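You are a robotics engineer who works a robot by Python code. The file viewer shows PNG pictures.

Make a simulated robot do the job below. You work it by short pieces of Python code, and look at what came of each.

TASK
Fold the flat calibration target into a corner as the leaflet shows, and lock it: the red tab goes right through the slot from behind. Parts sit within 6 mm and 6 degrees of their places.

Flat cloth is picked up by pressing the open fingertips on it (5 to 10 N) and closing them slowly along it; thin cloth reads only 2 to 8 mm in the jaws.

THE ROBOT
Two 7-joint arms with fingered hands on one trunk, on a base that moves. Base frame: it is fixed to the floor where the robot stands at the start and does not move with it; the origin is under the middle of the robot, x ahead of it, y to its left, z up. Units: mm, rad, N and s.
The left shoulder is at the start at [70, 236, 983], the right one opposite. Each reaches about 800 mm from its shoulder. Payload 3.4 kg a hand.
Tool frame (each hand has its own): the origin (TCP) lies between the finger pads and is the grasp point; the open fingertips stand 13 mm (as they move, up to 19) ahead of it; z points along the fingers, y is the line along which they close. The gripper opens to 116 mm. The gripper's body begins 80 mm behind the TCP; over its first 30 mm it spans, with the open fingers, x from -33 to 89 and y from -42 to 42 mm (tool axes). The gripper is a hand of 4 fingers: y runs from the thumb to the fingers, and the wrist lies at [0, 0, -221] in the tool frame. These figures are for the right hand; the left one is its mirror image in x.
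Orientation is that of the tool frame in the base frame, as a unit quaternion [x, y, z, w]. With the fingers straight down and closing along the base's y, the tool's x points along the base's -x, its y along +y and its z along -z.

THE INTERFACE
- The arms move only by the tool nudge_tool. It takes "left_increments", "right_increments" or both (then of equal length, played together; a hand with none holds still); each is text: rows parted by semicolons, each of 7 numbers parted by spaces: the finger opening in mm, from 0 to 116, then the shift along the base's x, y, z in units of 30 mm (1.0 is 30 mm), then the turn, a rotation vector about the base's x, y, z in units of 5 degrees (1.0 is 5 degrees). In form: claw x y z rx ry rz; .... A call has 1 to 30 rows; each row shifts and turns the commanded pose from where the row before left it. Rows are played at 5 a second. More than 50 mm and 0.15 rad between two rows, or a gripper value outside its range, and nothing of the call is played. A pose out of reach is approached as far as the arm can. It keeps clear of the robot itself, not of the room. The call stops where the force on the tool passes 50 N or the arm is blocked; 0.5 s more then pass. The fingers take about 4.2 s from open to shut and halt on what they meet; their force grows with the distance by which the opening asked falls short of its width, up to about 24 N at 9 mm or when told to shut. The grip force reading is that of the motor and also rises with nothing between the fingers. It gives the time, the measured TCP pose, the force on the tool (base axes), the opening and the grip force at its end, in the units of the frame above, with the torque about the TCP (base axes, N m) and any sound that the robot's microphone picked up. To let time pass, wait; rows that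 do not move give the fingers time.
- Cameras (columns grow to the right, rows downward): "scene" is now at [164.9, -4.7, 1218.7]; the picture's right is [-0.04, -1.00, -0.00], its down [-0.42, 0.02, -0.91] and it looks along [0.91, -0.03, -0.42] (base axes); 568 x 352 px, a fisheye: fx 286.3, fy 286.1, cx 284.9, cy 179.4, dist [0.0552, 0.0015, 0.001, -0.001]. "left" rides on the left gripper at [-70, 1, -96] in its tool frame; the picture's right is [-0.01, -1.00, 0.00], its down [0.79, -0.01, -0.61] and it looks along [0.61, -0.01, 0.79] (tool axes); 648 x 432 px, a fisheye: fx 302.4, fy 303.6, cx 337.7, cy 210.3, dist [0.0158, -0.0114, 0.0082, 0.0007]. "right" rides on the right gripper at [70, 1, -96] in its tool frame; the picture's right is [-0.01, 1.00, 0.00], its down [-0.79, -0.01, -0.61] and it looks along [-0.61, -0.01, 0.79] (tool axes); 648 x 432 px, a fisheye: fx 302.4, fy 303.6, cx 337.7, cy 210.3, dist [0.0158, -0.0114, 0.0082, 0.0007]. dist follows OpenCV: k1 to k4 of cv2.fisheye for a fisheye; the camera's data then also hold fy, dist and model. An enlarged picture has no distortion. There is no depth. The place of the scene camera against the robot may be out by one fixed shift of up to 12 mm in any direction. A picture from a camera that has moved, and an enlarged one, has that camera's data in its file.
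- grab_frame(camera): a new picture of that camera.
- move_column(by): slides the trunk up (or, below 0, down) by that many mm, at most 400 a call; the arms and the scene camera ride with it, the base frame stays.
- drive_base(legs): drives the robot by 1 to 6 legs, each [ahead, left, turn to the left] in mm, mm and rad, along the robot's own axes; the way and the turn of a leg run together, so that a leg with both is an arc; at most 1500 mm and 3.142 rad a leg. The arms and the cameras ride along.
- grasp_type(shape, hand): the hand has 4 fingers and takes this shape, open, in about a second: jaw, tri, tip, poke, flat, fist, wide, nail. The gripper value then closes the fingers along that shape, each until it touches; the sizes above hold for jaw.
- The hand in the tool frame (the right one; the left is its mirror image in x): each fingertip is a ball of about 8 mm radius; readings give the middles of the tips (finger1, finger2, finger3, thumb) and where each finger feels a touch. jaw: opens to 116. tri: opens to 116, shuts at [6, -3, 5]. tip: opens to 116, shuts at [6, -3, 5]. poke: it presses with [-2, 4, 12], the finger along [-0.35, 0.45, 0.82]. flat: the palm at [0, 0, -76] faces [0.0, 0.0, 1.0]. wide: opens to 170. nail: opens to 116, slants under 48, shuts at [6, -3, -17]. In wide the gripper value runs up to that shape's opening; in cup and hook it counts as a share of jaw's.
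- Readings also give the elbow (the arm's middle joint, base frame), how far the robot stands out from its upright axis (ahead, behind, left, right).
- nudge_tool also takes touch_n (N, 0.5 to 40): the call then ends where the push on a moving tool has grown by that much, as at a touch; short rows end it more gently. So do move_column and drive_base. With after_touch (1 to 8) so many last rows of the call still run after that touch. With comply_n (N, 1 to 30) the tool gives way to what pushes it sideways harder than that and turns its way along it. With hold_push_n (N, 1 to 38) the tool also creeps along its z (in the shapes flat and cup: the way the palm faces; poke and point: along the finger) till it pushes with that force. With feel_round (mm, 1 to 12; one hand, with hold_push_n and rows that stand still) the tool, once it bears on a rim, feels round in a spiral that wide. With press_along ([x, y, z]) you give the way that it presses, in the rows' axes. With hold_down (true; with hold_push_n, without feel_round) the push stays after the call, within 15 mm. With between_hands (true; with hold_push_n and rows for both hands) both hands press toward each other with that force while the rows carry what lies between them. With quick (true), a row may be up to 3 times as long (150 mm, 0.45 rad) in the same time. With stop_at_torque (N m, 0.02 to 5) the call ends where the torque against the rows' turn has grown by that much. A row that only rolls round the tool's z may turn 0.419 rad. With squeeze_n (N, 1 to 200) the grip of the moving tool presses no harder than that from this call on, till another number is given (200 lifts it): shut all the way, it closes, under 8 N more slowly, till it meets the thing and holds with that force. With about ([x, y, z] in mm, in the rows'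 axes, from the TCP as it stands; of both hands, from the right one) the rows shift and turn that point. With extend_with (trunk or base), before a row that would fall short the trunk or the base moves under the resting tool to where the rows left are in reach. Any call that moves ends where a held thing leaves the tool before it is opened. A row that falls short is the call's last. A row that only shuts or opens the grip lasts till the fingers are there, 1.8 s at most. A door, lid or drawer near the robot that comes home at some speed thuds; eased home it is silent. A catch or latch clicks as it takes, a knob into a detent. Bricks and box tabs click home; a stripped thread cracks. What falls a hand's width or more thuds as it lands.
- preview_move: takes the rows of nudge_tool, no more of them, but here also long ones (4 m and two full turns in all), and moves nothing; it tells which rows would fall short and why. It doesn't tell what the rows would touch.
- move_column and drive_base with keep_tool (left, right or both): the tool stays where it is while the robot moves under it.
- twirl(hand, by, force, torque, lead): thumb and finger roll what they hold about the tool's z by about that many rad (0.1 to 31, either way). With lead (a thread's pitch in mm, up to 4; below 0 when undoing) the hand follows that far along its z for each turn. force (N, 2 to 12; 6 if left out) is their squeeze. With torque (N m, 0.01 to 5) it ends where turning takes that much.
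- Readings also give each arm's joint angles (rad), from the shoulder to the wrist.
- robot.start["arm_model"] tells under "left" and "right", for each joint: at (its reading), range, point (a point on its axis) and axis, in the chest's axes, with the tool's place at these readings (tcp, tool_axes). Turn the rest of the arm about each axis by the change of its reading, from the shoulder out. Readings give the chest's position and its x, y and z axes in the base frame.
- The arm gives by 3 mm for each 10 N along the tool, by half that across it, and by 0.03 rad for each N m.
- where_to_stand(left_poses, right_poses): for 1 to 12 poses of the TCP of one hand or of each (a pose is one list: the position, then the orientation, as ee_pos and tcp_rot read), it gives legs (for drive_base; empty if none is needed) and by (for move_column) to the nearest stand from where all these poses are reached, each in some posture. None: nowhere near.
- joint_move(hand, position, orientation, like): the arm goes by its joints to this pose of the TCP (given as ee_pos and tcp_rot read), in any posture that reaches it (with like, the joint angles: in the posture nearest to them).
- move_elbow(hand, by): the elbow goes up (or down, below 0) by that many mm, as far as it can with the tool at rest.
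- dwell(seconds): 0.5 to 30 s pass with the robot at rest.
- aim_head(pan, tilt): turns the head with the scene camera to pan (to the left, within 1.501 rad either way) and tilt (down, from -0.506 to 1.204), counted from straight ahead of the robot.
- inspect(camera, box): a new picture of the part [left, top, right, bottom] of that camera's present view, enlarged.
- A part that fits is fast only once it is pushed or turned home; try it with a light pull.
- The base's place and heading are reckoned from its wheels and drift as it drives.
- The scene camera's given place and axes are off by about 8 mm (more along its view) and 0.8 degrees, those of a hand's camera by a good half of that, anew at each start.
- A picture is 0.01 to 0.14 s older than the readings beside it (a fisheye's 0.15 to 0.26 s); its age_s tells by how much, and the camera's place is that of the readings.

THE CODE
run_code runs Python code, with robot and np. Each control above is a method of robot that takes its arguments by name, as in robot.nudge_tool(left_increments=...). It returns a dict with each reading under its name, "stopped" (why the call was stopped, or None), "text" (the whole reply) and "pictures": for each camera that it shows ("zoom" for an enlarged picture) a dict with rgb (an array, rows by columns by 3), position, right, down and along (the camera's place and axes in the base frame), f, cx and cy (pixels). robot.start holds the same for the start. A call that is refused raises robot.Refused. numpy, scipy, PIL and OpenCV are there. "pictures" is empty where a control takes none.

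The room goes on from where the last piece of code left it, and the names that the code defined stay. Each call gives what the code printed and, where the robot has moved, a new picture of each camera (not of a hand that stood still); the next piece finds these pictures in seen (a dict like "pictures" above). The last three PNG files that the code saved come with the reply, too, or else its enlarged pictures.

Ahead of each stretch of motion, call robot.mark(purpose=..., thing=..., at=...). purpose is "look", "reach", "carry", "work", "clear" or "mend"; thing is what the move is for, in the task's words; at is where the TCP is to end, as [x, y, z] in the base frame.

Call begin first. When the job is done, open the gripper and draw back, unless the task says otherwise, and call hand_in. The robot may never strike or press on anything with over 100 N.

Request:
begin()

```text
The code runs in /workdir/runs/start0.
t: 0.0
left_ee_pos: [397.0, 110.9, 1166.2]
left_tcp_rot: [0.0, 1.0, 0.0, 0.0]
left_force: [0.3, -0.5, -0.6]
left_torque: [-0.04, -0.02, -0.02]
left_grip_width: 115.9
left_grip_force: 0.1
left_shape: jaw
left_fingertips: [[-19.7, 66.4, 5.2], [18.7, 65.7, 4.9], [19.3, -65.3, 5.3], [-18.7, -66.0, 4.8]]
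left_joint angles: [2.815, 0.166, -2.285, 1.0, -0.391, 2.009, -0.932]
left_elbow: [174.8, 258.8, 1237.7]
right_ee_pos: [375.6, -256.4, 1087.1]
right_tcp_rot: [0.001, 1.0, 0.001, 0.0]
right_force: [0.2, 0.7, 0.1]
right_torque: [-0.04, -0.03, 0.0]
right_grip_width: 115.9
right_grip_force: 0.0
right_shape: jaw
right_fingertips: [[19.2, 66.8, 4.8], [-19.0, 65.6, 5.2], [-19.3, -66.5, 4.6], [18.7, -65.4, 4.9]]
right_joint angles: [-0.052, 2.559, 0.539, 1.59, -0.536, 1.792, 2.037]
right_elbow: [106.9, -376.2, 1217.8]
trunk travel left (down, up): [-489.0, 451.0]
robot x, y, heading: [-1.1, -0.2, 0.001]
stands out: [492.0, 263.0, 336.0, 451.0]
chest position: [1.9, -1.3, 981.9]
chest axes: [[1.0, 0.0, -0.0019], [0.0, 1.0, 0.0006], [0.0019, -0.0006, 1.0]]
head pan, tilt: [-0.035, 0.431]
at 0 s; pictures: scene, right, left
```

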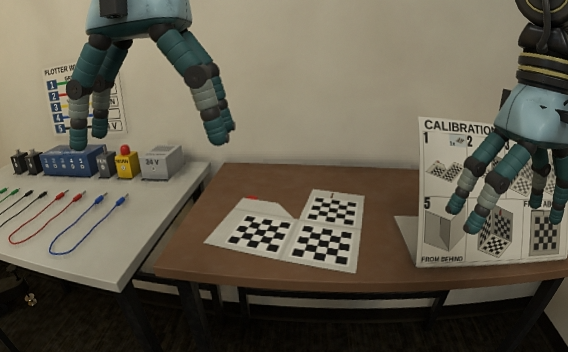

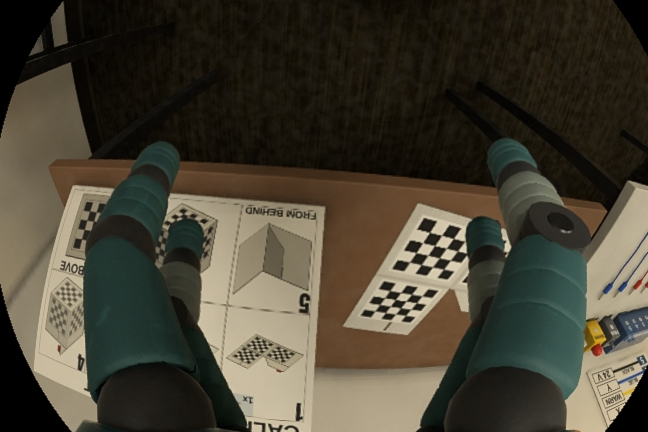

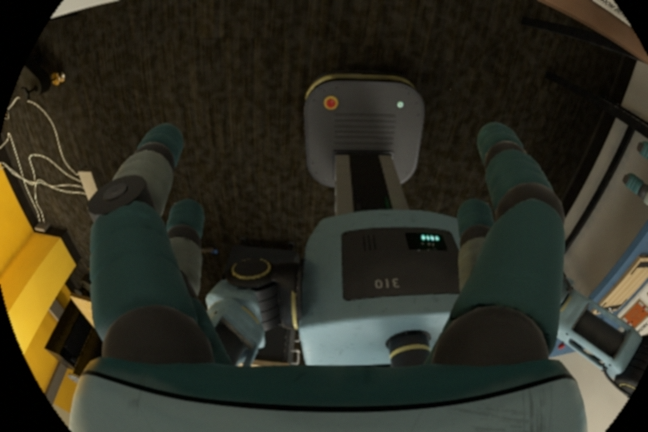

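```python
from PIL import Image
import cv2, json
def save(p,name,scale=1):
    im=Image.fromarray(p['rgb'])
    if scale!=1: im=im.resize((int(im.width*scale),int(im.height*scale)),Image.LANCZOS)
    im.save(name)
r=robot.inspect(camera='scene',box=[190,165,380,285]); z1=r['pictures']['zoom']; save(z1,'a.png')
r=robot.inspect(camera='scene',box=[400,105,568,280]); z2=r['pictures']['zoom']; save(z2,'b.png')
r=robot.inspect(camera='right',box=[20,170,340,432]); z3=r['pictures']['zoom']; Image.fromarray(z3['rgb'][::-1,::-1]).save('c.png')
print(r['text'])
print({k:v for k,v in z1.items() if k!='rgb'}, z1['rgb'].shape)
print(robot.start.keys())
print(robot.start['arm_model'])
print({k:{kk:vv for kk,vv in v.items() if kk!='rgb'} for k,v in robot.start['pictures'].items()})
```

```text
0.91 times; it has an f, cx and cy of its own
{'position': array([ 164.9,   -4.7, 1218.7]), 'right': array([-3.540e-02, -9.994e-01, -5.000e-04]), 'down': array([-0.42  ,  0.0154, -0.9074]), 'along': array([ 0.9068, -0.0319, -0.4203]), 'f': 796.6, 'cx': 283.4, 'cy': 146.6, 'age_s': 0.18} (568, 568, 3)
dict_keys(['stopped', 'text', 't', 'left_ee_pos', 'left_tcp_rot', 'left_force', 'left_torque', 'left_grip_width', 'left_grip_force', 'left_shape', 'left_fingertips', 'left_joint angles', 'left_elbow', 'right_ee_pos', 'right_tcp_rot', 'right_force', 'right_torque', 'right_grip_width', 'right_grip_force', 'right_shape', 'right_fingertips', 'right_joint angles', 'right_elbow', 'trunk travel left (down, up)', 'robot x, y, heading', 'stands out', 'chest position', 'chest axes', 'head pan, tilt', 'pictures', 'arm_model'])
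{'left': {'at': [2.81452, 0.16528, -2.28481, 0.99972, -0.39148, 2.00957, -0.93183], 'range': [[-1.15192, 2.96706], [-0.40143, 2.56563], [-2.56563, 2.56563], [0.03491, 2.51327], [-2.86234, 2.86234], [-2.00713, 2.00713], [-3.00197, 3.00197]], 'point': [[68.2, 169.8, 0.1], [68.2, 236.7, 0.1], [94.0, 250.2, 76.8], [173.3, 260.5, 253.1], [241.2, 223.8, 318.6], [391.0, 112.8, 407.1], [391.2, 112.7, 352.1]], 'axis': [[0.0, -1.0, 0.0006], [-0.9476, 0.0002, 0.3196], [-0.3152, -0.1652, -0.9345], [0.6816, 0.6458, -0.344], [-0.7259, 0.5379, -0.4286], [0.5951, 0.8037, 0.0008], [-0.0038, 0.0018, 1.0]], 'slides': [False, False, False, False, False, False, False], 'tcp': [391.8, 112.4, 185.7], 'tool_axes': [[-1.0, -0.0017, -0.0038], [-0.0016, 1.0, -0.0018], [0.0038, -0.0018, -1.0]]}, 'right': {'at': [-0.05219, 2.55865, 0.53896, 1.59017, -0.53669, 1.79298, 2.03767], 'range': [[-1.15192, 2.96706], [-0.40143, 2.56563], [-2.56563, 2.56563], [0.03491, 2.51327], [-2.86234, 2.86234], [-2.00713, 2.00713], [-3.00197, 3.00197]], 'point': [[68.1, -168.6, 0.3], [68.1, -235.5, 0.4], [71.6, -280.6, 68.8], [104.6, -373.6, 235.3], [190.8, -346.5, 281.0], [370.4, -255.9, 327.0], [370.6, -255.9, 272.0]], 'axis': [[0.0, -1.0, 0.0006], [-0.9987, 0.0, 0.0502], [0.0419, -0.55, 0.8341], [-0.4889, 0.7168, 0.4972], [0.8704, 0.4392, 0.2227], [-0.4502, 0.8929, -0.0014], [0.0027, -0.0002, -1.0]], 'slides': [False, False, False, False, False, False, False], 'tcp': [371.1, -255.9, 105.5], 'tool_axes': [[-1.0, -0.0002, -0.0027], [-0.0002, 1.0, -0.0002], [0.0027, -0.0002, -1.0]]}}
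{'scene': {'position': array([ 164.9,   -4.7, 1218.7]), 'right': array([-3.540e-02, -9.994e-01, -5.000e-04]), 'down': array([-0.42  ,  0.0154, -0.9074]), 'along': array([ 0.9068, -0.0319, -0.4203]), 'f': 286.3, 'cx': 284.9, 'cy': 179.4, 'fy': 286.1, 'dist': array([ 0.0552,  0.0015,  0.001 , -0.001 ]), 'model': 'fisheye', 'age_s': 0.18}, 'right': {'position': array([ 306.4, -256.7, 1182.8]), 'right': array([ 7.6e-03,  1.0e+00, -1.0e-04]), 'down': array([ 0.7945, -0.0059,  0.6072]), 'along': array([ 0.6072, -0.0047, -0.7945]), 'f': 302.4, 'cx': 337.7, 'cy': 210.3, 'fy': 303.6, 'dist': array([ 0.0158, -0.0114,  0.0082,  0.0007]), 'model': 'fisheye', 'age_s': 0.231}, 'left': {'position': array([ 465.8,  112. , 1264.2]), 'right': array([ 0.0097, -0.9999, -0.    ]), 'down': array([-0.795 , -0.0078,  0.6066]), 'along': array([-0.6066, -0.0058, -0.795 ]), 'f': 302.4, 'cx': 337.7, 'cy': 210.3, 'fy': 303.6, 'dist': array([ 0.0158, -0.0114,  0.0082,  0.0007]), 'model': 'fisheye', 'age_s': 0.229}}
at 0 s; pictures: a.png, b.png, c.png
```

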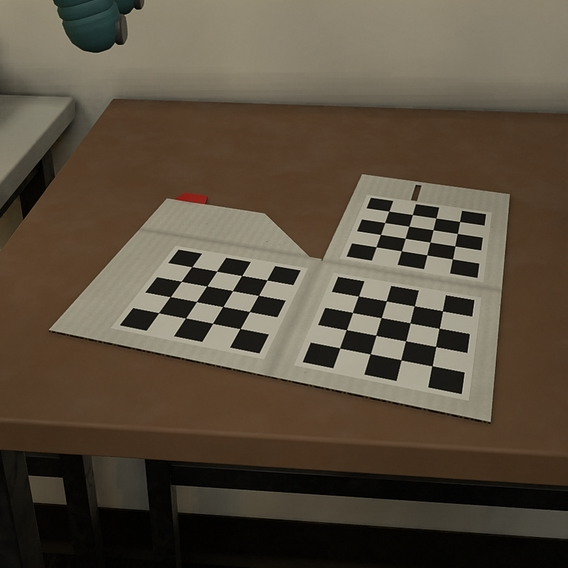

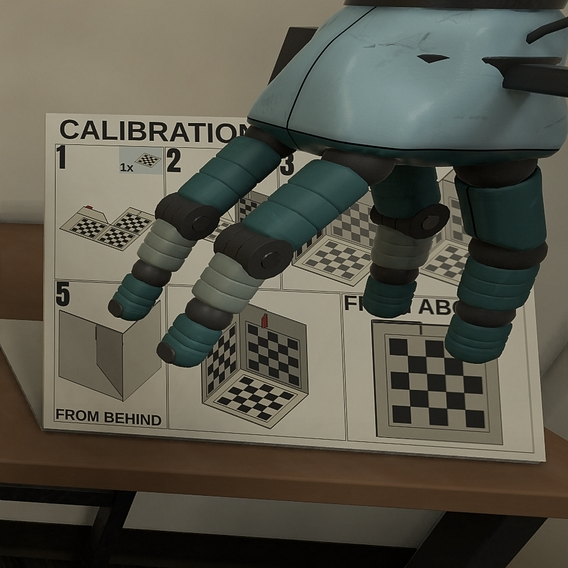

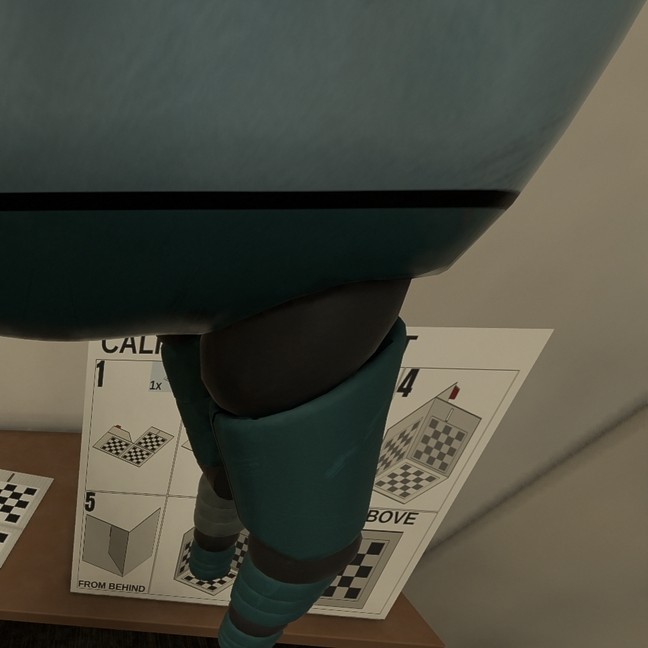

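```python
def zoom(cam,box,name=None,flip=False):
    r=robot.inspect(camera=cam,box=box); z=r['pictures']['zoom']
    if name:
        Image.fromarray(z['rgb'][::-1,::-1] if flip else z['rgb']).save(name)
    return z
a=zoom('right',[30,255,110,365],'a.png',True)
b=zoom('scene',[415,190,530,270],'b.png')
c=zoom('scene',[230,180,310,240],'c.png')
```

```text
at 0 s; pictures: a.png, b.png, c.png
```

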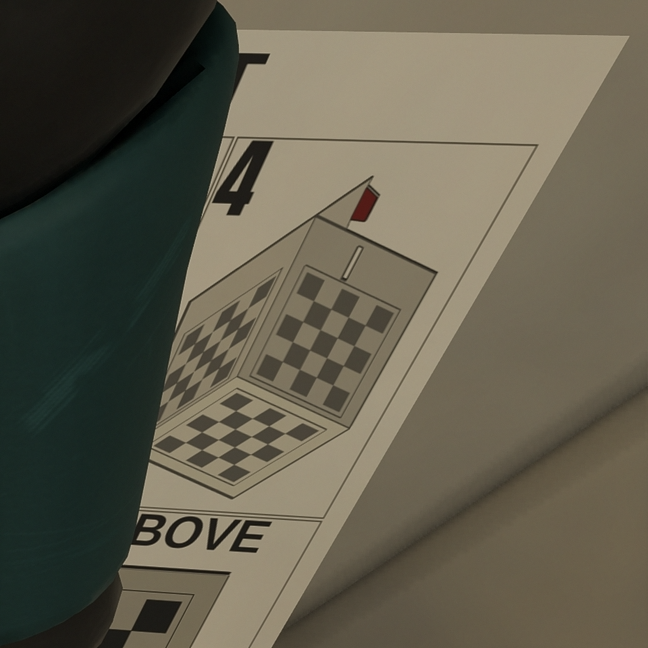

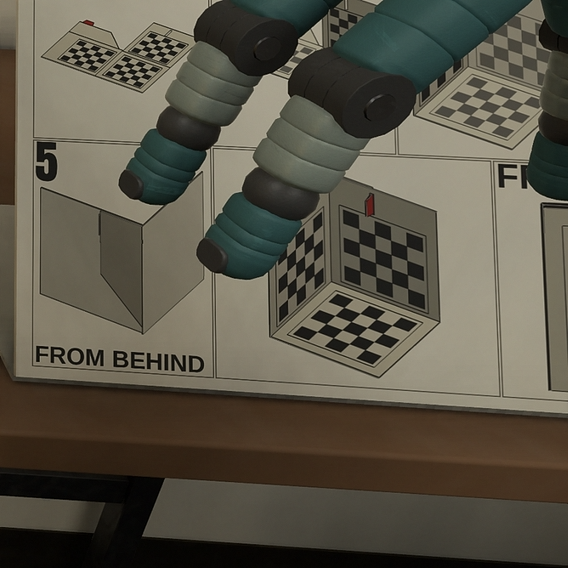

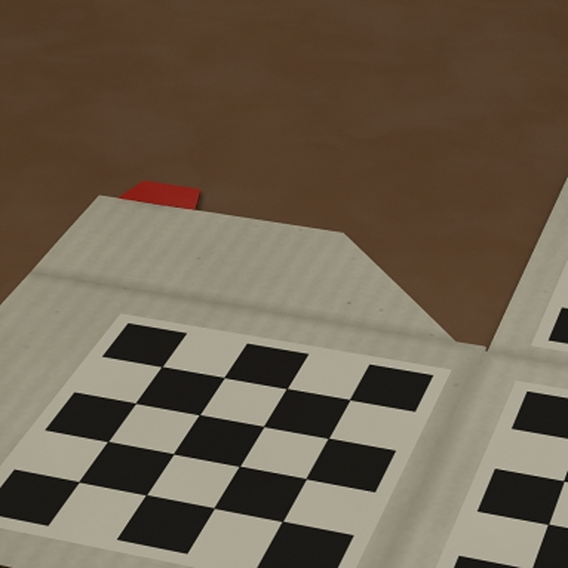

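```python
def ray(p,u,v):
    x=(u-p['cx'])/p['f']; y=(v-p['cy'])/p.get('fy',p['f'])
    if p.get('model')=='fisheye':
        td=np.hypot(x,y); k=p['dist']; t=td
        for _ in range(20):
            t=t-(t*(1+k[0]*t**2+k[1]*t**4+k[2]*t**6+k[3]*t**8)-td)/(1+3*k[0]*t**2+5*k[1]*t**4+7*k[2]*t**6+9*k[3]*t**8)
        s=np.sin(t)/max(td,1e-9); d=np.array([x*s,y*s,np.cos(t)])
    else: d=np.array([x,y,1.0])
    d=d[0]*np.array(p['right'])+d[1]*np.array(p['down'])+d[2]*np.array(p['along'])
    return np.array(p['position'],float), d/np.linalg.norm(d)
def proj(p,X):
    X=np.atleast_2d(np.array(X,float))-p['position']
    M=np.array([p['right'],p['down'],p['along']]).T
    c=np.linalg.solve(M,X.T).T
    if p.get('model')=='fisheye':
        r=np.hypot(c[:,0],c[:,1]); t=np.arctan2(r,c[:,2]); k=p['dist']
        td=t*(1+k[0]*t**2+k[1]*t**4+k[2]*t**6+k[3]*t**8); s=td/np.maximum(r,1e-9)
        x=c[:,0]*s;y=c[:,1]*s
    else: x=c[:,0]/c[:,2];y=c[:,1]/c[:,2]
    return np.stack([x*p['f']+p['cx'],y*p.get('fy',p['f'])+p['cy']],1)
def onz(p,u,v,z):
    o,d=ray(p,u,v); return o+d*(z-o[2])/d[2]
def tri(rays):
    A=np.zeros((3,3));b=np.zeros(3)
    for o,d in rays:
        P=np.eye(3)-np.outer(d,d);A+=P;b+=P@o
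    X=np.linalg.solve(A,b)
    return X,[float(np.linalg.norm(np.cross(X-o,d))) for o,d in rays]
np.set_printoptions(precision=1,suppress=True)
zr=zoom('right',[330,190,500,350],'a.png')
zs=zoom('scene',[280,180,375,280],'b.png')
zs2=zoom('scene',[195,185,305,275],'c.png')
```

```text
at 0 s; pictures: a.png, b.png, c.png
```

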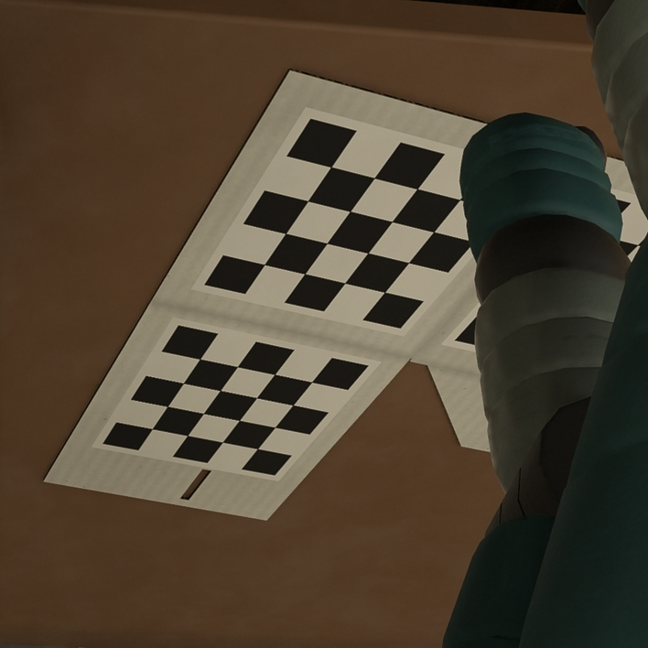

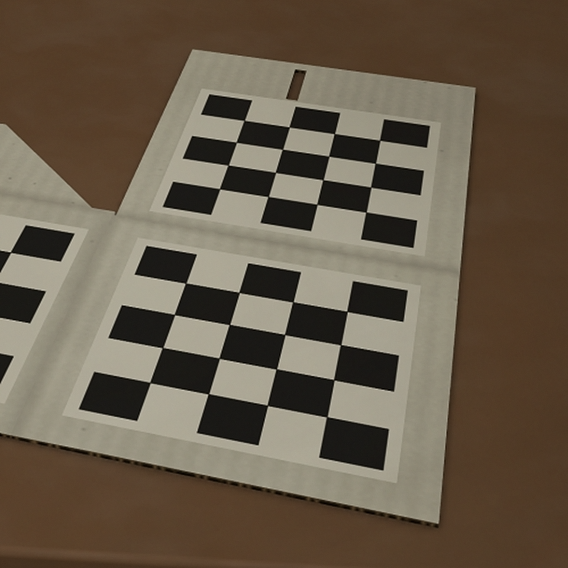

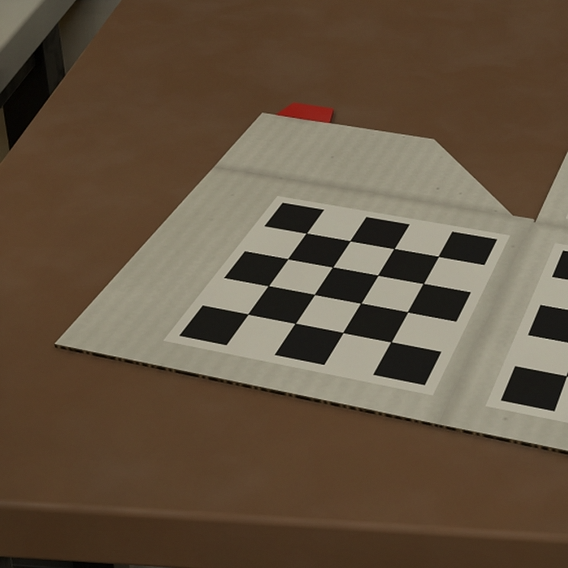

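```python
prs={'floorFR':((290,70),(439,523)),'A_farR':((44,482),(476,88)),'A_farL':((267,520),(193,50)),'inner':((411,360),(116,214)),'fl_sqFR':((310,119),(384,470)),'slot':((185,499),(300,70))}
for k,(a,b) in prs.items():
    print(k,*tri([ray(zr,*a),ray(zs,*b)]))
```

```text
floorFR [ 545.  -148.2  851.5] [2.686694520016622, 2.6866945200167898]
A_farR [ 849.4 -250.7  853. ] [6.527413204410319, 6.527413204410505]
A_farL [ 888.1 -110.   857.2] [5.9052356790172205, 5.905235679017141]
inner [730.2 -56.2 856.7] [4.858256444979682, 4.858256444979707]
fl_sqFR [ 570.3 -135.8  852.4] [3.240163039886595, 3.240163039886674]
slot [ 867.  -163.4  855.1] [5.821180931901283, 5.8211809319012975]
at 0 s; pictures: none, as the robot has not moved
```

```python
Z=853
for k,(a,b) in prs.items(): print(k,onz(zr,*a,Z),onz(zs,*b,Z))
P={'B_nearL':(55,345),'B_farL(crease)':(215,166),'flap_farL':(263,113),'flap_farR':(434,139),'flap_base':(514,215),'inner':(536,219),'tabL0':(279,115),'tabL1':(294,103),'tabR1':(335,108),'tabR0':(331,122),'creaseB_near':(441,424),'table_edge1':(0,497),'table_edge2':(568,530)}
for k,v in P.items(): print(k,onz(zs2,*v,Z))
for k,v in {'creaseA_R':(460,269),'slotFL':(296,70),'slotFR':(306,71),'slotNL':(286,98),'slotNR':(297,100)}.items(): print(k,onz(zs,*v,Z))
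s0=robot.start['pictures']['scene']
for k,v in {'tbl_nearL':(154,267),'tbl_farL':(224,163),'tbl_far':(418,168),'tbl_near':(400,286),'leafL':(417,267),'leafR':(560,259),'leafbackL':(394,216),'white_nearR':(122,281),'white_farR':(210,163)}.items(): print(k,onz(s0,*v,Z-3))
def topdown(p,z,x0,x1,y0,y1,s=2):
    xs=np.arange(x1,x0,-1/s); ys=np.arange(y1,y0,-1/s)
    X,Y=np.meshgrid(xs,ys,indexing='ij')
    uv=proj(p,np.stack([X.ravel(),Y.ravel(),np.full(X.size,z)],1)).reshape(X.shape+(2,)).astype(np.float32)
    return cv2.remap(p['rgb'],uv[...,0],uv[...,1],cv2.INTER_CUBIC)
Image.fromarray(topdown(z1,Z,480,950,-300,220,1.6)).save('a.png')
```

```text
floorFR [ 547.1 -147.3  853. ] [ 539.9 -147.7  853. ]
A_farR [ 862.1 -249.9  853. ] [ 835.9 -247.8  853. ]
A_farL [ 908.  -105.2  853. ] [ 883.4 -110.3  853. ]
inner [743.  -50.6 853. ] [727.  -56.9 853. ]
fl_sqFR [ 573.8 -134.4  853. ] [ 565.  -135.7  853. ]
slot [ 882.3 -160.7  853. ] [ 858.6 -162.7  853. ]
B_nearL [641.  149.6 853. ]
B_farL(crease) [784.  101.7 853. ]
flap_farL [839.6  82.7 853. ]
flap_farR [807.6 -10.1 853. ]
flap_base [732.9 -47.3 853. ]
inner [729.  -57.6 853. ]
tabL0 [837.   73.8 853. ]
tabL1 [850.5  66.7 853. ]
tabR1 [843.9  43.7 853. ]
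tabR0 [828.1  45.1 853. ]
creaseB_near [587.1  -9.6 853. ]
table_edge1 [554.4 149.3 853. ]
table_edge2 [531.3 -52.8 853. ]
creaseA_R [ 680.8 -195.1  853. ]
slotFL [ 858.7 -160.6  853. ]
slotFR [ 857.4 -165.5  853. ]
slotNL [ 828.9 -150.   853. ]
slotNR [ 826.7 -155.1  853. ]
tbl_nearL [564.3 236.1 850. ]
tbl_farL [1106.9  178.6  850. ]
tbl_far [1040.3 -513.6  850. ]
tbl_near [ 501.2 -221.5  850. ]
leafL [ 545.6 -275.1  850. ]
leafR [ 495.6 -657.7  850. ]
leafbackL [ 733.8 -296.3  850. ]
white_nearR [519.6 287.6 850. ]
white_farR [1109.8  230.3  850. ]
at 0 s; pictures: a.png
```

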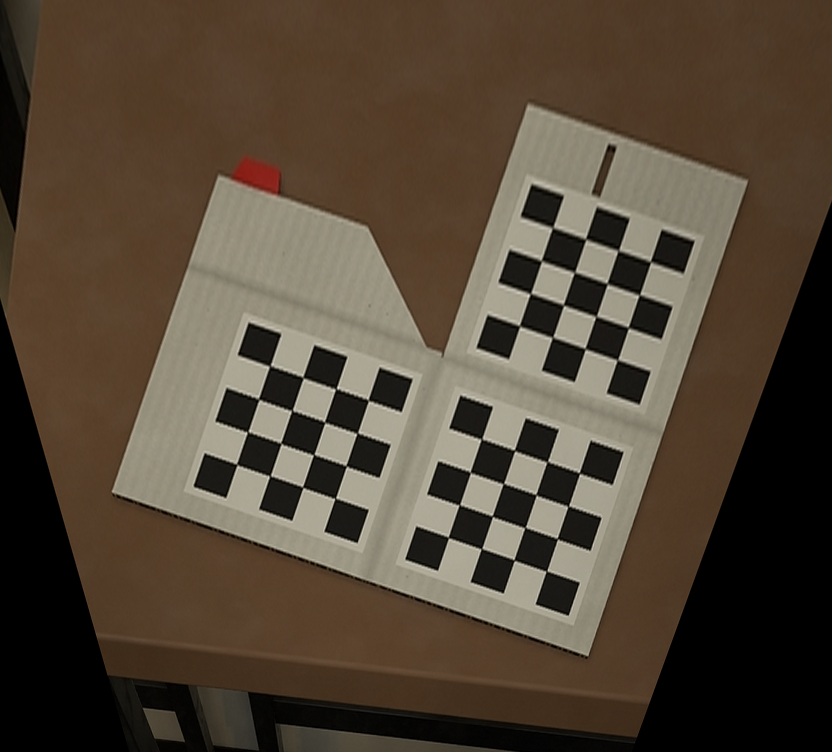

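```python
print('leaf TL?',tri([ray(z2,46,113),ray(z3,647-89,647-328)]))
print('leaf 1 box TL',tri([ray(z2,55,144),ray(z3,647-96,647-360)]))
print('leaf BL',tri([ray(z2,44,428),ray(z3,647-71,647-592)]))
print('leaf BR',tri([ray(z2,545,460),ray(z3,647-385,647-618)]))
l0=robot.start['pictures']['left']
for z in (150,250):
    print([onz(l0,u,v,z) for u,v in [(310,85),(365,75),(420,90),(310,180),(420,175)]])
a=zoom('scene',[170,60,260,150],'a.png')
b=zoom('scene',[435,180,495,240],'b.png')
c=zoom('scene',[130,250,568,352],'c.png')
```

```text
leaf TL? (array([ 688. , -290.6, 1115.6]), [5.556278734506881, 5.556278734506775])
leaf 1 box TL (array([ 677.2, -299.4, 1090.2]), [7.451375158094551, 7.451375158094272])
leaf BL (array([ 556.2, -278.8,  843.9]), [1.519774469912553, 1.5197744699125575])
leaf BR (array([ 538.4, -786.3,  798.1]), [4.7135249960107934, 4.7135249960107215])
[array([193.3, 211.6, 150. ]), array([233.7,  10.5, 150. ]), array([ 187.7, -201.3,  150. ]), array([-221.1,  225.4,  150. ]), array([-187.6, -253.8,  150. ])]
[array([217.8, 202.7, 250. ]), array([254.5,  19.6, 250. ]), array([ 212.7, -173.2,  250. ]), array([-159.5,  215.2,  250. ]), array([-129., -221.,  250.])]
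at 0 s; pictures: a.png, b.png, c.png
```

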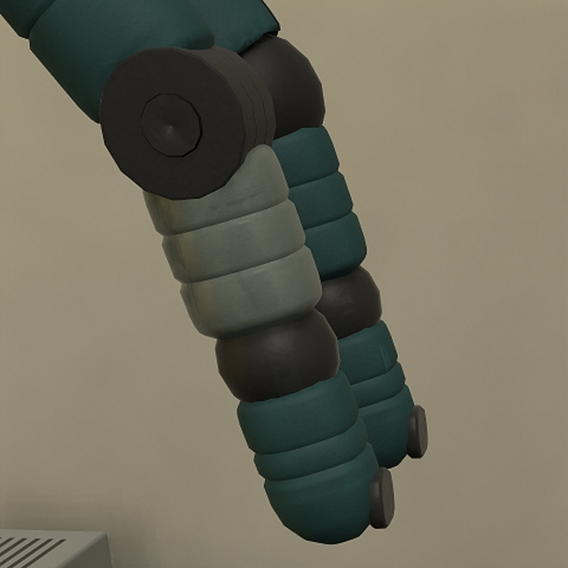

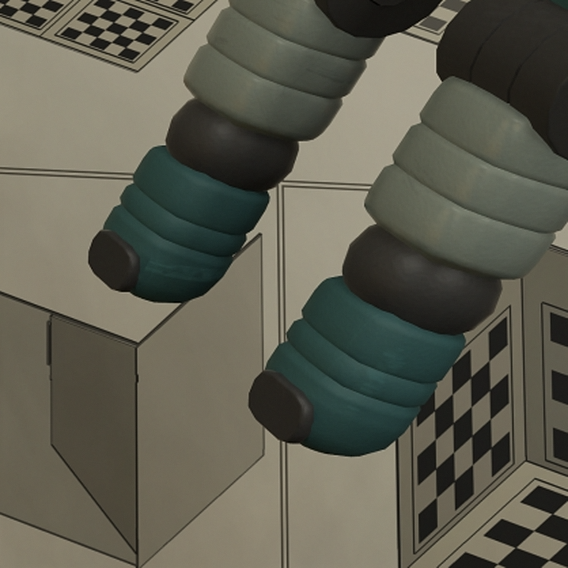

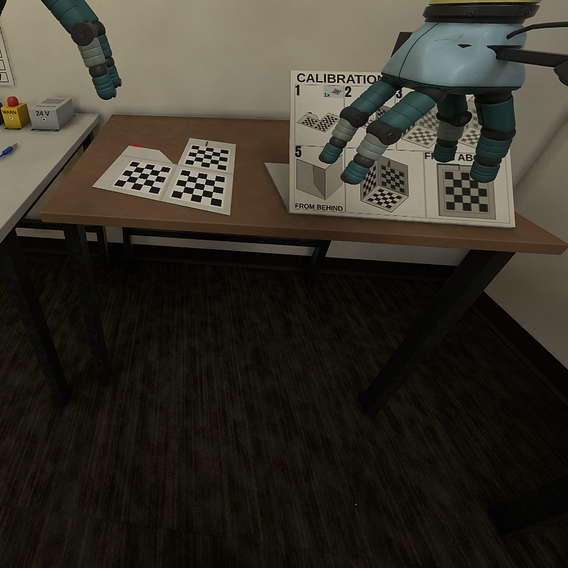

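```python
from scipy.spatial.transform import Rotation as Rot
from scipy.optimize import least_squares
AM=robot.start['arm_model']
def rv(a,deg): 
    a=np.array(a,float); return Rot.from_rotvec(a/np.linalg.norm(a)*np.radians(deg)).as_matrix()
def _rod(a,t):
    K=np.array([[0,-a[2],a[1]],[a[2],0,-a[0]],[-a[1],a[0],0]]); return np.eye(3)+np.sin(t)*K+(1-np.cos(t))*K@K
def fk(h,q):
    m=AM[h]; R=np.eye(3); t=np.zeros(3); pts=[]; axs=[]
    for i in range(7):
        p=np.array(m['point'][i]); a=np.array(m['axis'][i]); a=a/np.linalg.norm(a)
        pts.append(R@p+t); axs.append(R@a)
        Ri=_rod(a,q[i]-m['at'][i]); t=R@(p-Ri@p)+t; R=R@Ri
    return R@np.array(m['tcp'])+t, R@np.array(m['tool_axes']).T, np.array(pts), np.array(axs)
def ik(h,p,R,q0):
    rg=np.array(AM[h]['range'])
    def f(q):
        pp,RR,_,_=fk(h,q); return np.r_[(pp-p)/200,Rot.from_matrix(RR@R.T).as_rotvec(),0.003*(q-q0)]
    def J(q):
        pp,RR,P_,A_=fk(h,q); return np.vstack([np.cross(A_,pp-P_).T/200,A_.T,0.003*np.eye(7)])
    s=least_squares(f,np.clip(q0,rg[:,0]+1e-3,rg[:,1]-1e-3),jac=J,bounds=(rg[:,0],rg[:,1]),max_nfev=40)
    return s.x,np.linalg.norm(s.fun[:6])
def ikall(h,pw,Rw,base,n=12,seed=0):
    Rb=rv([0,0,1],base[3]); p=Rb.T@(np.array(pw)-np.array(base[:3])); R=Rb.T@Rw
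    rg=np.array(AM[h]['range']); rs=np.random.RandomState(seed); out=[]
    for i in range(n):
        q0=np.array(AM[h]['at']) if i==0 else rs.uniform(rg[:,0],rg[:,1])
        q,e=ik(h,p,R,q0)
        if e<0.005: out.append((q,np.min(np.minimum(q-rg[:,0],rg[:,1]-q)),Rb@fk(h,q)[2][3]+base[:3]))
    return out
YAW=-18.0; O=np.array([732,-54,850.]); RS=rv([0,0,1],YAW)
def W(u,v,w): return O+RS@np.array([u,v,w],float)
RD=np.diag([-1.,1,-1])
def ori(yaw=0,tilt=0,toward=0):
    # hand down, yawed in sheet frame, wrist leaning by tilt toward the sheet-frame azimuth 'toward'
    a=np.radians(toward); return RS@rv([-np.sin(a),np.cos(a),0],tilt)@rv([0,0,1],yaw)@RD
tests=[('left','Aleft',W(135,-20,0),ori(0,10,90)),('left','Afar-90',W(145,-25,0),ori(-90,6,0)),('left','Afar+90',W(145,-25,0),ori(90,6,0)),('left','Aend-90',W(-80,-25,130),ori(-90,10,0)),('left','B',W(-75,145,0),ori(0,10,90)),('left','Bend',W(-75,-40,150),ori(0,10,90)),('left','tab',W(65,0,150),ori(0,20,90)),
('right','hold',W(-115,-100,8),ori(0,30,190)),('right','hold180',W(-115,-100,8),ori(180,30,190)),('right','flap',W(35,0,155),ori(0,25,200))]
for base in ([230,0,1200,-18],[280,-40,1180,-18],[250,-60,1150,-25]):
    print(base)
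    for h,n,p,R in tests:
        s=ikall(h,p,R,np.array(base,float),n=10)
        s.sort(key=lambda a:-a[1])
        print('  ',n,len(s),(np.round(s[0][0],2).tolist(),round(s[0][1],2),s[0][2]) if s else '')
```

```text
[230, 0, 1200, -18]
   Aleft 0 
   Afar-90 0 
   Afar+90 0 
   Aend-90 2 ([1.83, 0.5, -1.88, 1.74, -1.21, 1.42, -1.99], np.float64(0.58), array([ 635.7,  229.9, 1257.6]))
   B 4 ([1.21, 1.16, -1.57, 1.92, -1.69, 1.19, -0.82], np.float64(0.59), array([ 562.5,  392.4, 1152. ]))
   Bend 5 ([1.9, 0.63, -1.88, 1.93, -1.29, 1.22, -0.35], np.float64(0.58), array([ 626.7,  266.3, 1269.6]))
   tab 6 ([1.7, 0.56, -1.76, 1.3, -1.16, 1.27, -0.9], np.float64(0.74), array([ 638.7,  244.2, 1228. ]))
   hold 5 ([0.0, 0.05, -0.85, 2.11, -0.28, -1.66, -0.8], np.float64(0.35), array([ 244.4, -243.7,  926.4]))
   hold180 7 ([-0.27, -0.24, -0.69, 2.11, -0.54, -1.51, 2.01], np.float64(0.16), array([ 202.1, -152.3,  942.4]))
   flap 4 ([1.2, -0.05, -1.12, 1.37, 0.75, -1.64, -0.39], np.float64(0.35), array([ 479.6, -286.1, 1113.7]))
[280, -40, 1180, -18]
   Aleft 9 ([1.45, 0.4, -1.76, 1.1, -1.42, 1.2, -0.9], np.float64(0.8), array([ 690.7,  159.1, 1144.3]))
   Afar-90 7 ([1.5, 0.1, -1.93, 0.7, -1.28, 1.37, -2.58], np.float64(0.42), array([ 678.3,   80.5, 1150. ]))
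   Afar+90 6 ([1.52, 0.09, -1.99, 0.7, -1.21, 1.35, 0.56], np.float64(0.49), array([ 678.2,   78.7, 1154.2]))
   Aend-90 3 ([2.04, 0.62, -2.01, 2.04, -1.11, 1.33, -1.9], np.float64(0.47), array([ 666.9,  228.8, 1277.6]))
   B 5 ([1.6, 1.38, -2.0, 2.17, -1.67, 1.12, -0.8], np.float64(0.34), array([ 572.5,  391.4, 1170.8]))
   Bend 6 ([2.19, 0.73, -2.07, 2.2, -1.18, 1.11, -0.29], np.float64(0.31), array([ 646.9,  261.9, 1296.9]))
   tab 5 ([1.74, 0.79, -1.71, 1.65, -1.21, 1.29, -0.76], np.float64(0.72), array([ 671.5,  265.6, 1212.6]))
   hold 5 ([1.4, 0.19, -1.94, 2.22, -2.44, 1.56, -2.56], np.float64(0.3), array([ 518.9, -391.6, 1123.8]))
   hold180 7 ([-0.35, -0.17, -0.9, 2.22, -0.66, -1.6, 2.14], np.float64(0.23), array([ 222. , -196.4,  925. ]))
   flap 3 ([1.25, -0.07, -1.2, 1.53, 0.82, -1.73, -0.19], np.float64(0.28), array([ 534.3, -321.5, 1106.7]))
[250, -60, 1150, -25]
   Aleft 9 ([1.65, 0.62, -1.97, 1.23, -1.24, 1.15, -0.94], np.float64(0.59), array([ 685.6,  150.8, 1157. ]))
   Afar-90 7 ([1.61, 0.39, -2.0, 0.92, -1.22, 1.36, -2.56], np.float64(0.45), array([ 684. ,   85.8, 1150.1]))
   Afar+90 9 ([1.59, 0.4, -1.94, 0.92, -1.27, 1.38, 0.59], np.float64(0.62), array([ 684.2,   87.7, 1145.5]))
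   Aend-90 3 ([1.76, 0.96, -1.62, 2.11, -1.26, 1.66, -1.86], np.float64(0.35), array([ 660.5,  238.5, 1182.7]))
   B 5 ([0.88, 1.66, -1.2, 2.19, -1.56, 1.18, -0.94], np.float64(0.33), array([ 535.3,  371.3, 1156.9]))
   Bend 6 ([2.32, 1.01, -2.13, 2.25, -1.15, 1.26, -0.36], np.float64(0.26), array([ 623.5,  268.3, 1252.5]))
   tab 4 ([1.78, 1.02, -1.66, 1.68, -1.2, 1.4, -0.8], np.float64(0.61), array([ 653.2,  253.5, 1182.2]))
   hold 4 ([1.49, 0.01, -1.86, 2.03, -2.29, 1.47, -2.69], np.float64(0.31), array([ 469.6, -394.2, 1121.8]))
   hold180 7 ([1.26, 0.06, -1.73, 2.03, -2.44, 1.63, 0.3], np.float64(0.38), array([ 453.6, -401.4, 1064. ]))
   flap 3 ([1.93, -0.32, -1.78, 1.13, -1.49, 1.18, 2.93], np.float64(0.07), array([ 474.2, -298.7, 1233.4]))
at 0 s; pictures: none, as the robot has not moved
```

```python
robot.mark(purpose='reach',thing='calibration target',at=[397,111,1356])
r=robot.move_column(by=190); print(r['text'])
S=r
s1=robot.grab_frame(camera='scene')['pictures']['scene']
uv=proj(s1,[[688,-290,1115],[550,-278,850],[500,-660,850],[640,-680,1115]]);print(uv)
zl=zoom('scene',[int(uv[:,0].min()-8),int(uv[:,1].min()-8),min(568,int(uv[:,0].max()+8)),min(352,int(uv[:,1].max()+8))],'a.png')
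```

```text
t: 2.8
left_ee_pos: [394.8, 111.9, 1357.9]
left_tcp_rot: [0.0, 1.0, 0.0, -0.001]
left_force: [-0.2, 0.1, 0.8]
left_torque: [0.0, 0.03, 0.01]
left_grip_width: 115.9
left_grip_force: 0.1
left_shape: jaw
left_fingertips: [[-19.7, 66.4, 5.2], [18.7, 65.7, 4.9], [19.3, -65.3, 5.3], [-18.7, -66.0, 4.8]]
left_joint angles: [2.815, 0.166, -2.286, 1.002, -0.391, 2.009, -0.932]
left_elbow: [176.9, 261.3, 1425.0]
right_ee_pos: [376.5, -256.2, 1276.3]
right_tcp_rot: [0.001, 1.0, 0.001, 0.0]
right_force: [0.3, 0.7, -0.4]
right_torque: [0.01, -0.03, 0.0]
right_grip_width: 115.9
right_grip_force: 0.0
right_shape: jaw
right_fingertips: [[19.2, 66.8, 4.8], [-19.0, 65.6, 5.2], [-19.3, -66.5, 4.6], [18.7, -65.4, 4.9]]
right_joint angles: [-0.052, 2.56, 0.538, 1.59, -0.536, 1.792, 2.035]
right_elbow: [106.4, -371.3, 1408.4]
trunk travel left (down, up): [-679.0, 261.0]
robot x, y, heading: [-1.1, -0.2, 0.001]
stands out: [492.0, 263.0, 336.0, 451.0]
chest position: [1.8, -1.5, 1172.3]
chest axes: [[1.0, 0.0, -0.0018], [0.0, 1.0, 0.0006], [0.0018, -0.0006, 1.0]]
head pan, tilt: [-0.035, 0.431]
[[404.5 198.4]
 [395.9 325.1]
 [526.5 313.1]
 [538.5 201.2]]
at 3 s; pictures: scene, right, left, a.png
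```

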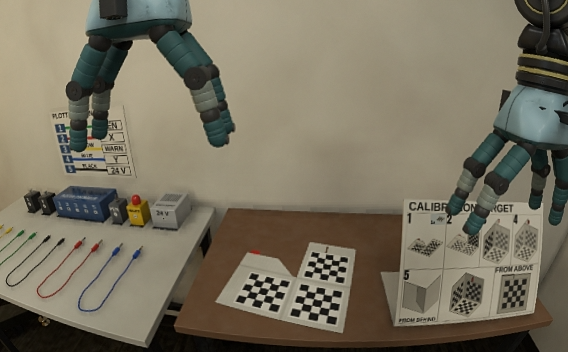

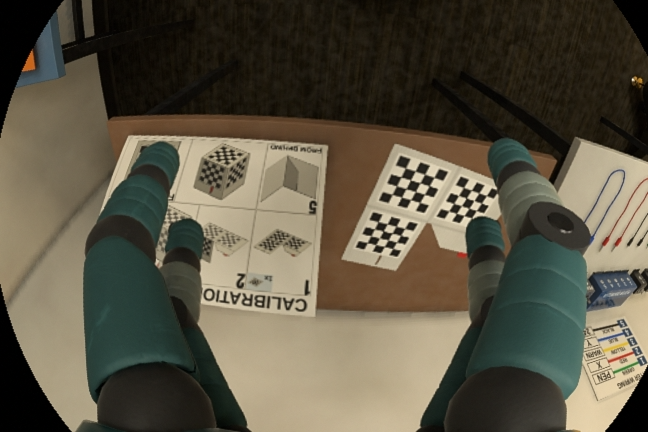

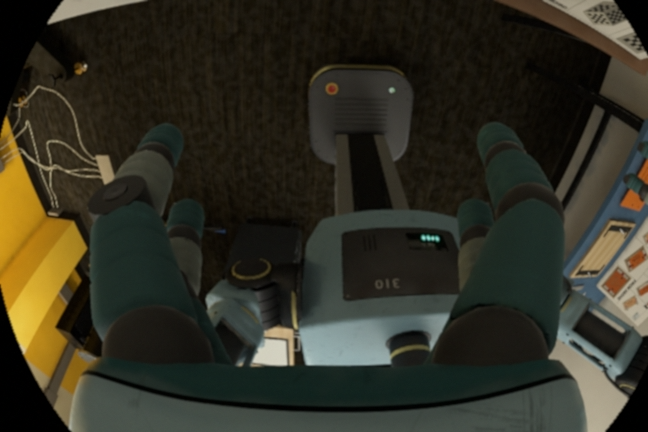

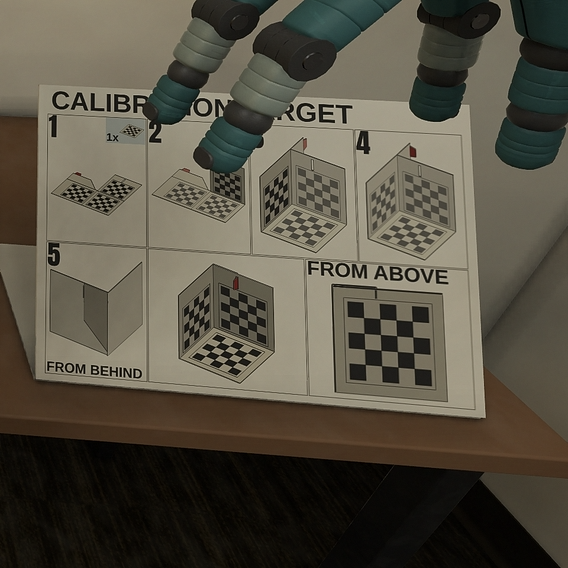

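```python
a=zoom('scene',[478,212,544,266],'a.png')
b=zoom('scene',[488,266,538,316],'b.png')
zr2=zoom('right',[335,130,505,285],'c.png')
```

```text
at 3 s; pictures: a.png, b.png, c.png
```

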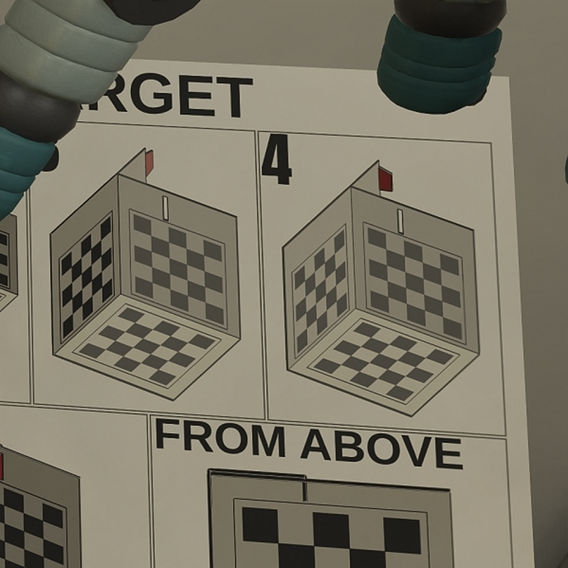

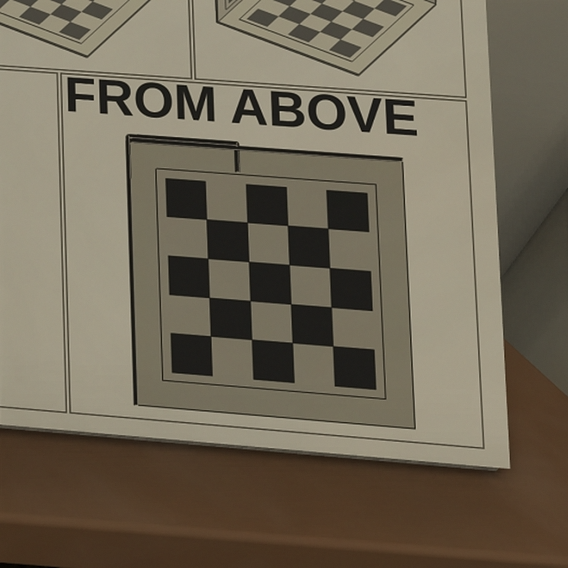

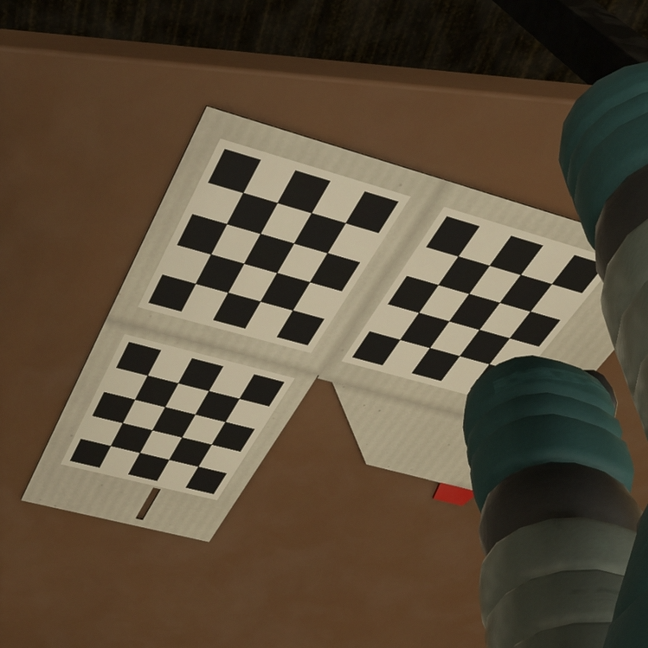

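```python
zs3=zoom('scene',[208,232,364,342])
PRE=[('scene',z1),('scene',zs),('scene',zs2),('scene',zs3),('right',zr),('right',zr2)]
robot.mark(purpose='reach',thing='calibration target',at=[503,-428,1276])
th=np.radians(-22)
# arc leg that ends at (255,-55)
V=np.array([[np.sin(th),-(1-np.cos(th))],[1-np.cos(th),np.sin(th)]])/th
leg=np.linalg.solve(V,[255,-55]);print(leg)
r=robot.drive_base(legs=[[float(leg[0]),float(leg[1]),float(th)]]); print(r['stopped'],r['robot x, y, heading'])
r=robot.aim_head(pan=0.42,tilt=0.85); S=r; print(r['text'])
```

```text
[262.4  -5.4]
None [253.2, -57.5, -0.386]
t: 6.7
left_ee_pos: [663.4, -101.0, 1357.5]
left_tcp_rot: [0.191, 0.982, -0.001, -0.001]
left_force: [0.0, -0.1, 0.2]
left_torque: [0.02, 0.0, 0.0]
left_grip_width: 115.9
left_grip_force: 0.0
left_shape: jaw
left_fingertips: [[-19.7, 66.4, 5.2], [18.7, 65.7, 4.9], [19.3, -65.3, 5.3], [-18.7, -66.0, 4.8]]
left_joint angles: [2.813, 0.164, -2.286, 0.997, -0.391, 2.012, -0.932]
left_elbow: [514.9, 120.1, 1426.5]
right_ee_pos: [505.6, -434.2, 1276.6]
right_tcp_rot: [0.193, 0.981, 0.0, -0.001]
right_force: [-0.8, 0.7, -0.3]
right_torque: [0.03, -0.01, 0.02]
right_grip_width: 115.9
right_grip_force: 0.2
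right_shape: jaw
right_fingertips: [[19.2, 66.8, 4.8], [-19.0, 65.6, 5.2], [-19.3, -66.5, 4.6], [18.7, -65.4, 4.9]]
right_joint angles: [-0.051, 2.56, 0.538, 1.588, -0.534, 1.794, 2.037]
right_elbow: [210.6, -441.4, 1407.4]
trunk travel left (down, up): [-679.0, 261.0]
robot x, y, heading: [253.2, -57.5, -0.386]
stands out: [492.0, 263.0, 336.0, 451.0]
chest position: [255.6, -55.5, 1172.7]
chest axes: [[0.9264, -0.3766, -0.002], [0.3766, 0.9264, 0.0006], [0.0016, -0.0013, 1.0]]
head pan, tilt: [0.421, 0.852]
at 7 s; pictures: scene, right, left, 021_zoom.png
```

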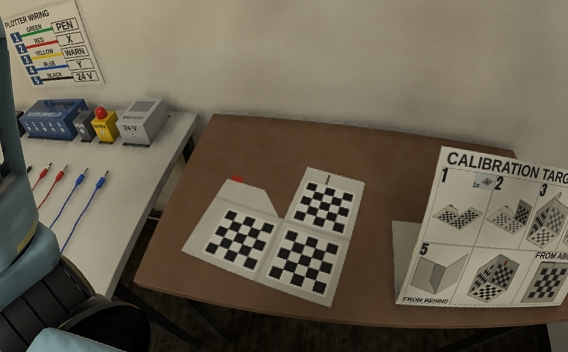

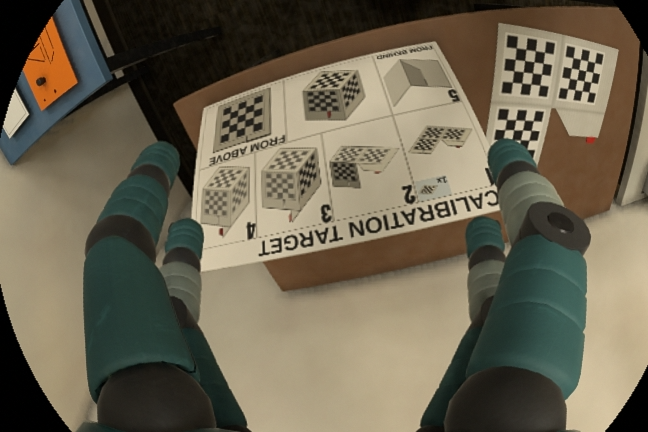

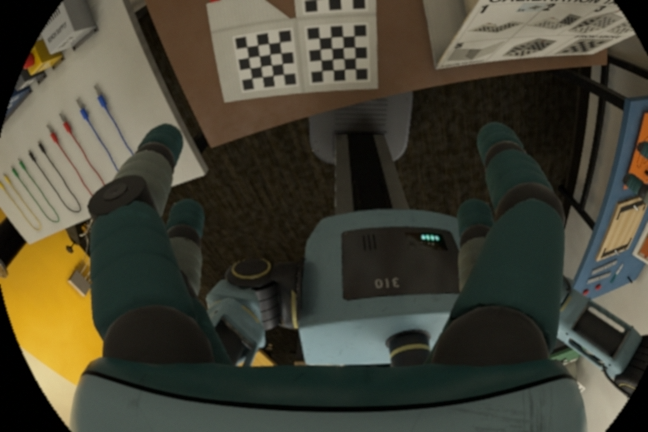

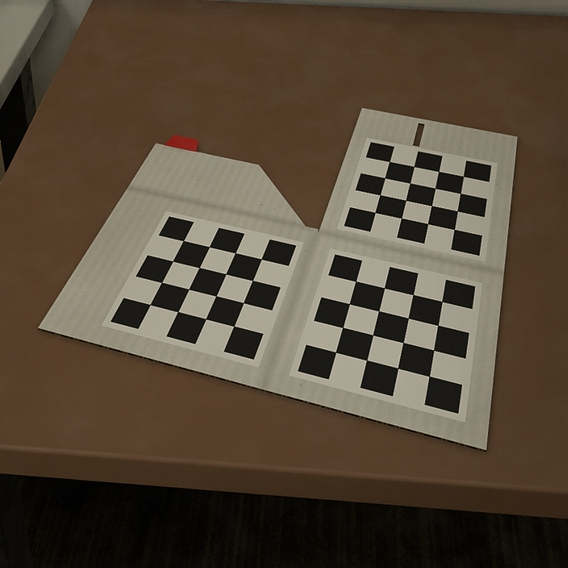

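```python
q1=zoom('scene',[175,160,370,312],'a.png')
q2=zoom('right',[485,15,625,160])
q3=zoom('left',[200,0,385,108])
def planeview(p,org,eu,ev,u0,u1,v0,v1,s=3):
    us=np.arange(u1,u0,-1/s); vs=np.arange(v1,v0,-1/s)
    U,Vv=np.meshgrid(us,vs,indexing='ij')
    X=org+U.reshape(-1,1)*eu+Vv.reshape(-1,1)*ev
    uv=proj(p,X).reshape(U.shape+(2,)).astype(np.float32)
    return cv2.remap(p['rgb'],uv[...,0],uv[...,1],cv2.INTER_CUBIC),us,vs
SQ=22.5
def findboard(p,cen,eu,ev,sq=None,search=35,rots=(-4,-2,0,2,4),scales=(0.97,1,1.03)):
    sq=sq or SQ
    s=2;H=2.5*sq+search
    im,us,vs=planeview(p,cen,eu,ev,-H,H,-H,H,s)
    g=cv2.cvtColor(im,cv2.COLOR_RGB2GRAY).astype(np.float32)
    best=None
    for sc in scales:
      for a in rots:
        n=int(2.6*sq*s); yy,xx=np.mgrid[-n:n+1,-n:n+1]/s/sq/sc
        c,sn=np.cos(np.radians(a)),np.sin(np.radians(a)); x=c*xx+sn*yy; y=-sn*xx+c*yy
        T=np.where((abs(x)<2.5)&(abs(y)<2.5)&((np.round(x)+np.round(y))%2==0),0,1).astype(np.float32)
        m=cv2.matchTemplate(g,T,cv2.TM_CCOEFF_NORMED); _,mx,_,loc=cv2.minMaxLoc(m)
        if best is None or mx>best[0]: best=(mx,loc[0]+n,loc[1]+n,a,sc)
    mx,cx,cy,a,sc=best; c,sn=np.cos(np.radians(a)),np.sin(np.radians(a)); out=[]
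    gb=cv2.GaussianBlur(g,(0,0),1.2)
    for i in (-1.5,-.5,.5,1.5):
        for j in (-1.5,-.5,.5,1.5):
            x=-j*sq*s*sc;y=-i*sq*s*sc; p0=np.array([[[cx+c*x-sn*y,cy+sn*x+c*y]]],np.float32)
            p1=cv2.cornerSubPix(gb,p0.copy(),(12,12),(-1,-1),(3,40,0.01))[0,0]
            pa=cv2.getRectSubPix(gb,(31,31),tuple(map(float,p1)))
            yy,xx=np.mgrid[-15:16,-15:16]; T=np.sign(c*xx+sn*yy)*np.sign(-sn*xx+c*yy)
            cc=abs(np.corrcoef(pa.ravel(),T.ravel())[0,1]) if pa.std()>1 else 0
            if cc>0.8 and np.linalg.norm(p1-p0[0,0])<9:
                X=cen+(H-p1[1]/s)*eu+(H-p1[0]/s)*ev
                out.append((i,j,*proj(p,X)[0]))
    return mx,np.array(out)
CEN={'F':(-75,-75),'A':(75,-75),'B':(-75,72)}
OBS=[]
for grp,lst in ((0,PRE),(1,[('scene',q1),('right',q2),('left',q3)])):
    for cam,p in lst:
        for k,c in CEN.items():
            mx,o=findboard(p,W(*c,3),RS[:,0],RS[:,1])
            print(grp,cam,k,round(mx,2),len(o),end=' | ')
            if mx>0.7 and len(o)>=8: OBS.append((grp,cam,p,k,o))
        print()
Image.fromarray(planeview(q1,W(0,0,3),RS[:,0],RS[:,1],-180,190,-180,190,2.5)[0]).save('b.png')
```

```text
0 scene F 0.92 16 | 0 scene A 0.92 16 | 0 scene B 0.93 16 | 
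0 scene F 0.92 16 | 0 scene A 0.92 16 | 0 scene B 0.27 0 | 
0 scene F 0.25 0 | 0 scene A 0.11 0 | 0 scene B 0.93 16 | 
0 scene F 0.94 16 | 0 scene A 0.94 16 | 0 scene B 0.94 16 | 
0 right F 0.9 15 | 0 right A 0.97 16 | 0 right B 0.14 0 | 
0 right F 0.97 16 | 0 right A 0.97 16 | 0 right B 0.93 16 | 
1 scene F 0.91 16 | 1 scene A 0.92 16 | 1 scene B 0.92 16 | 
1 right F 0.94 16 | 1 right A 0.71 9 | 1 right B 0.94 16 | 
1 left F 0.97 16 | 1 left A 0.65 12 | 1 left B 0.97 16 |
at 7 s; pictures: a.png, b.png
```

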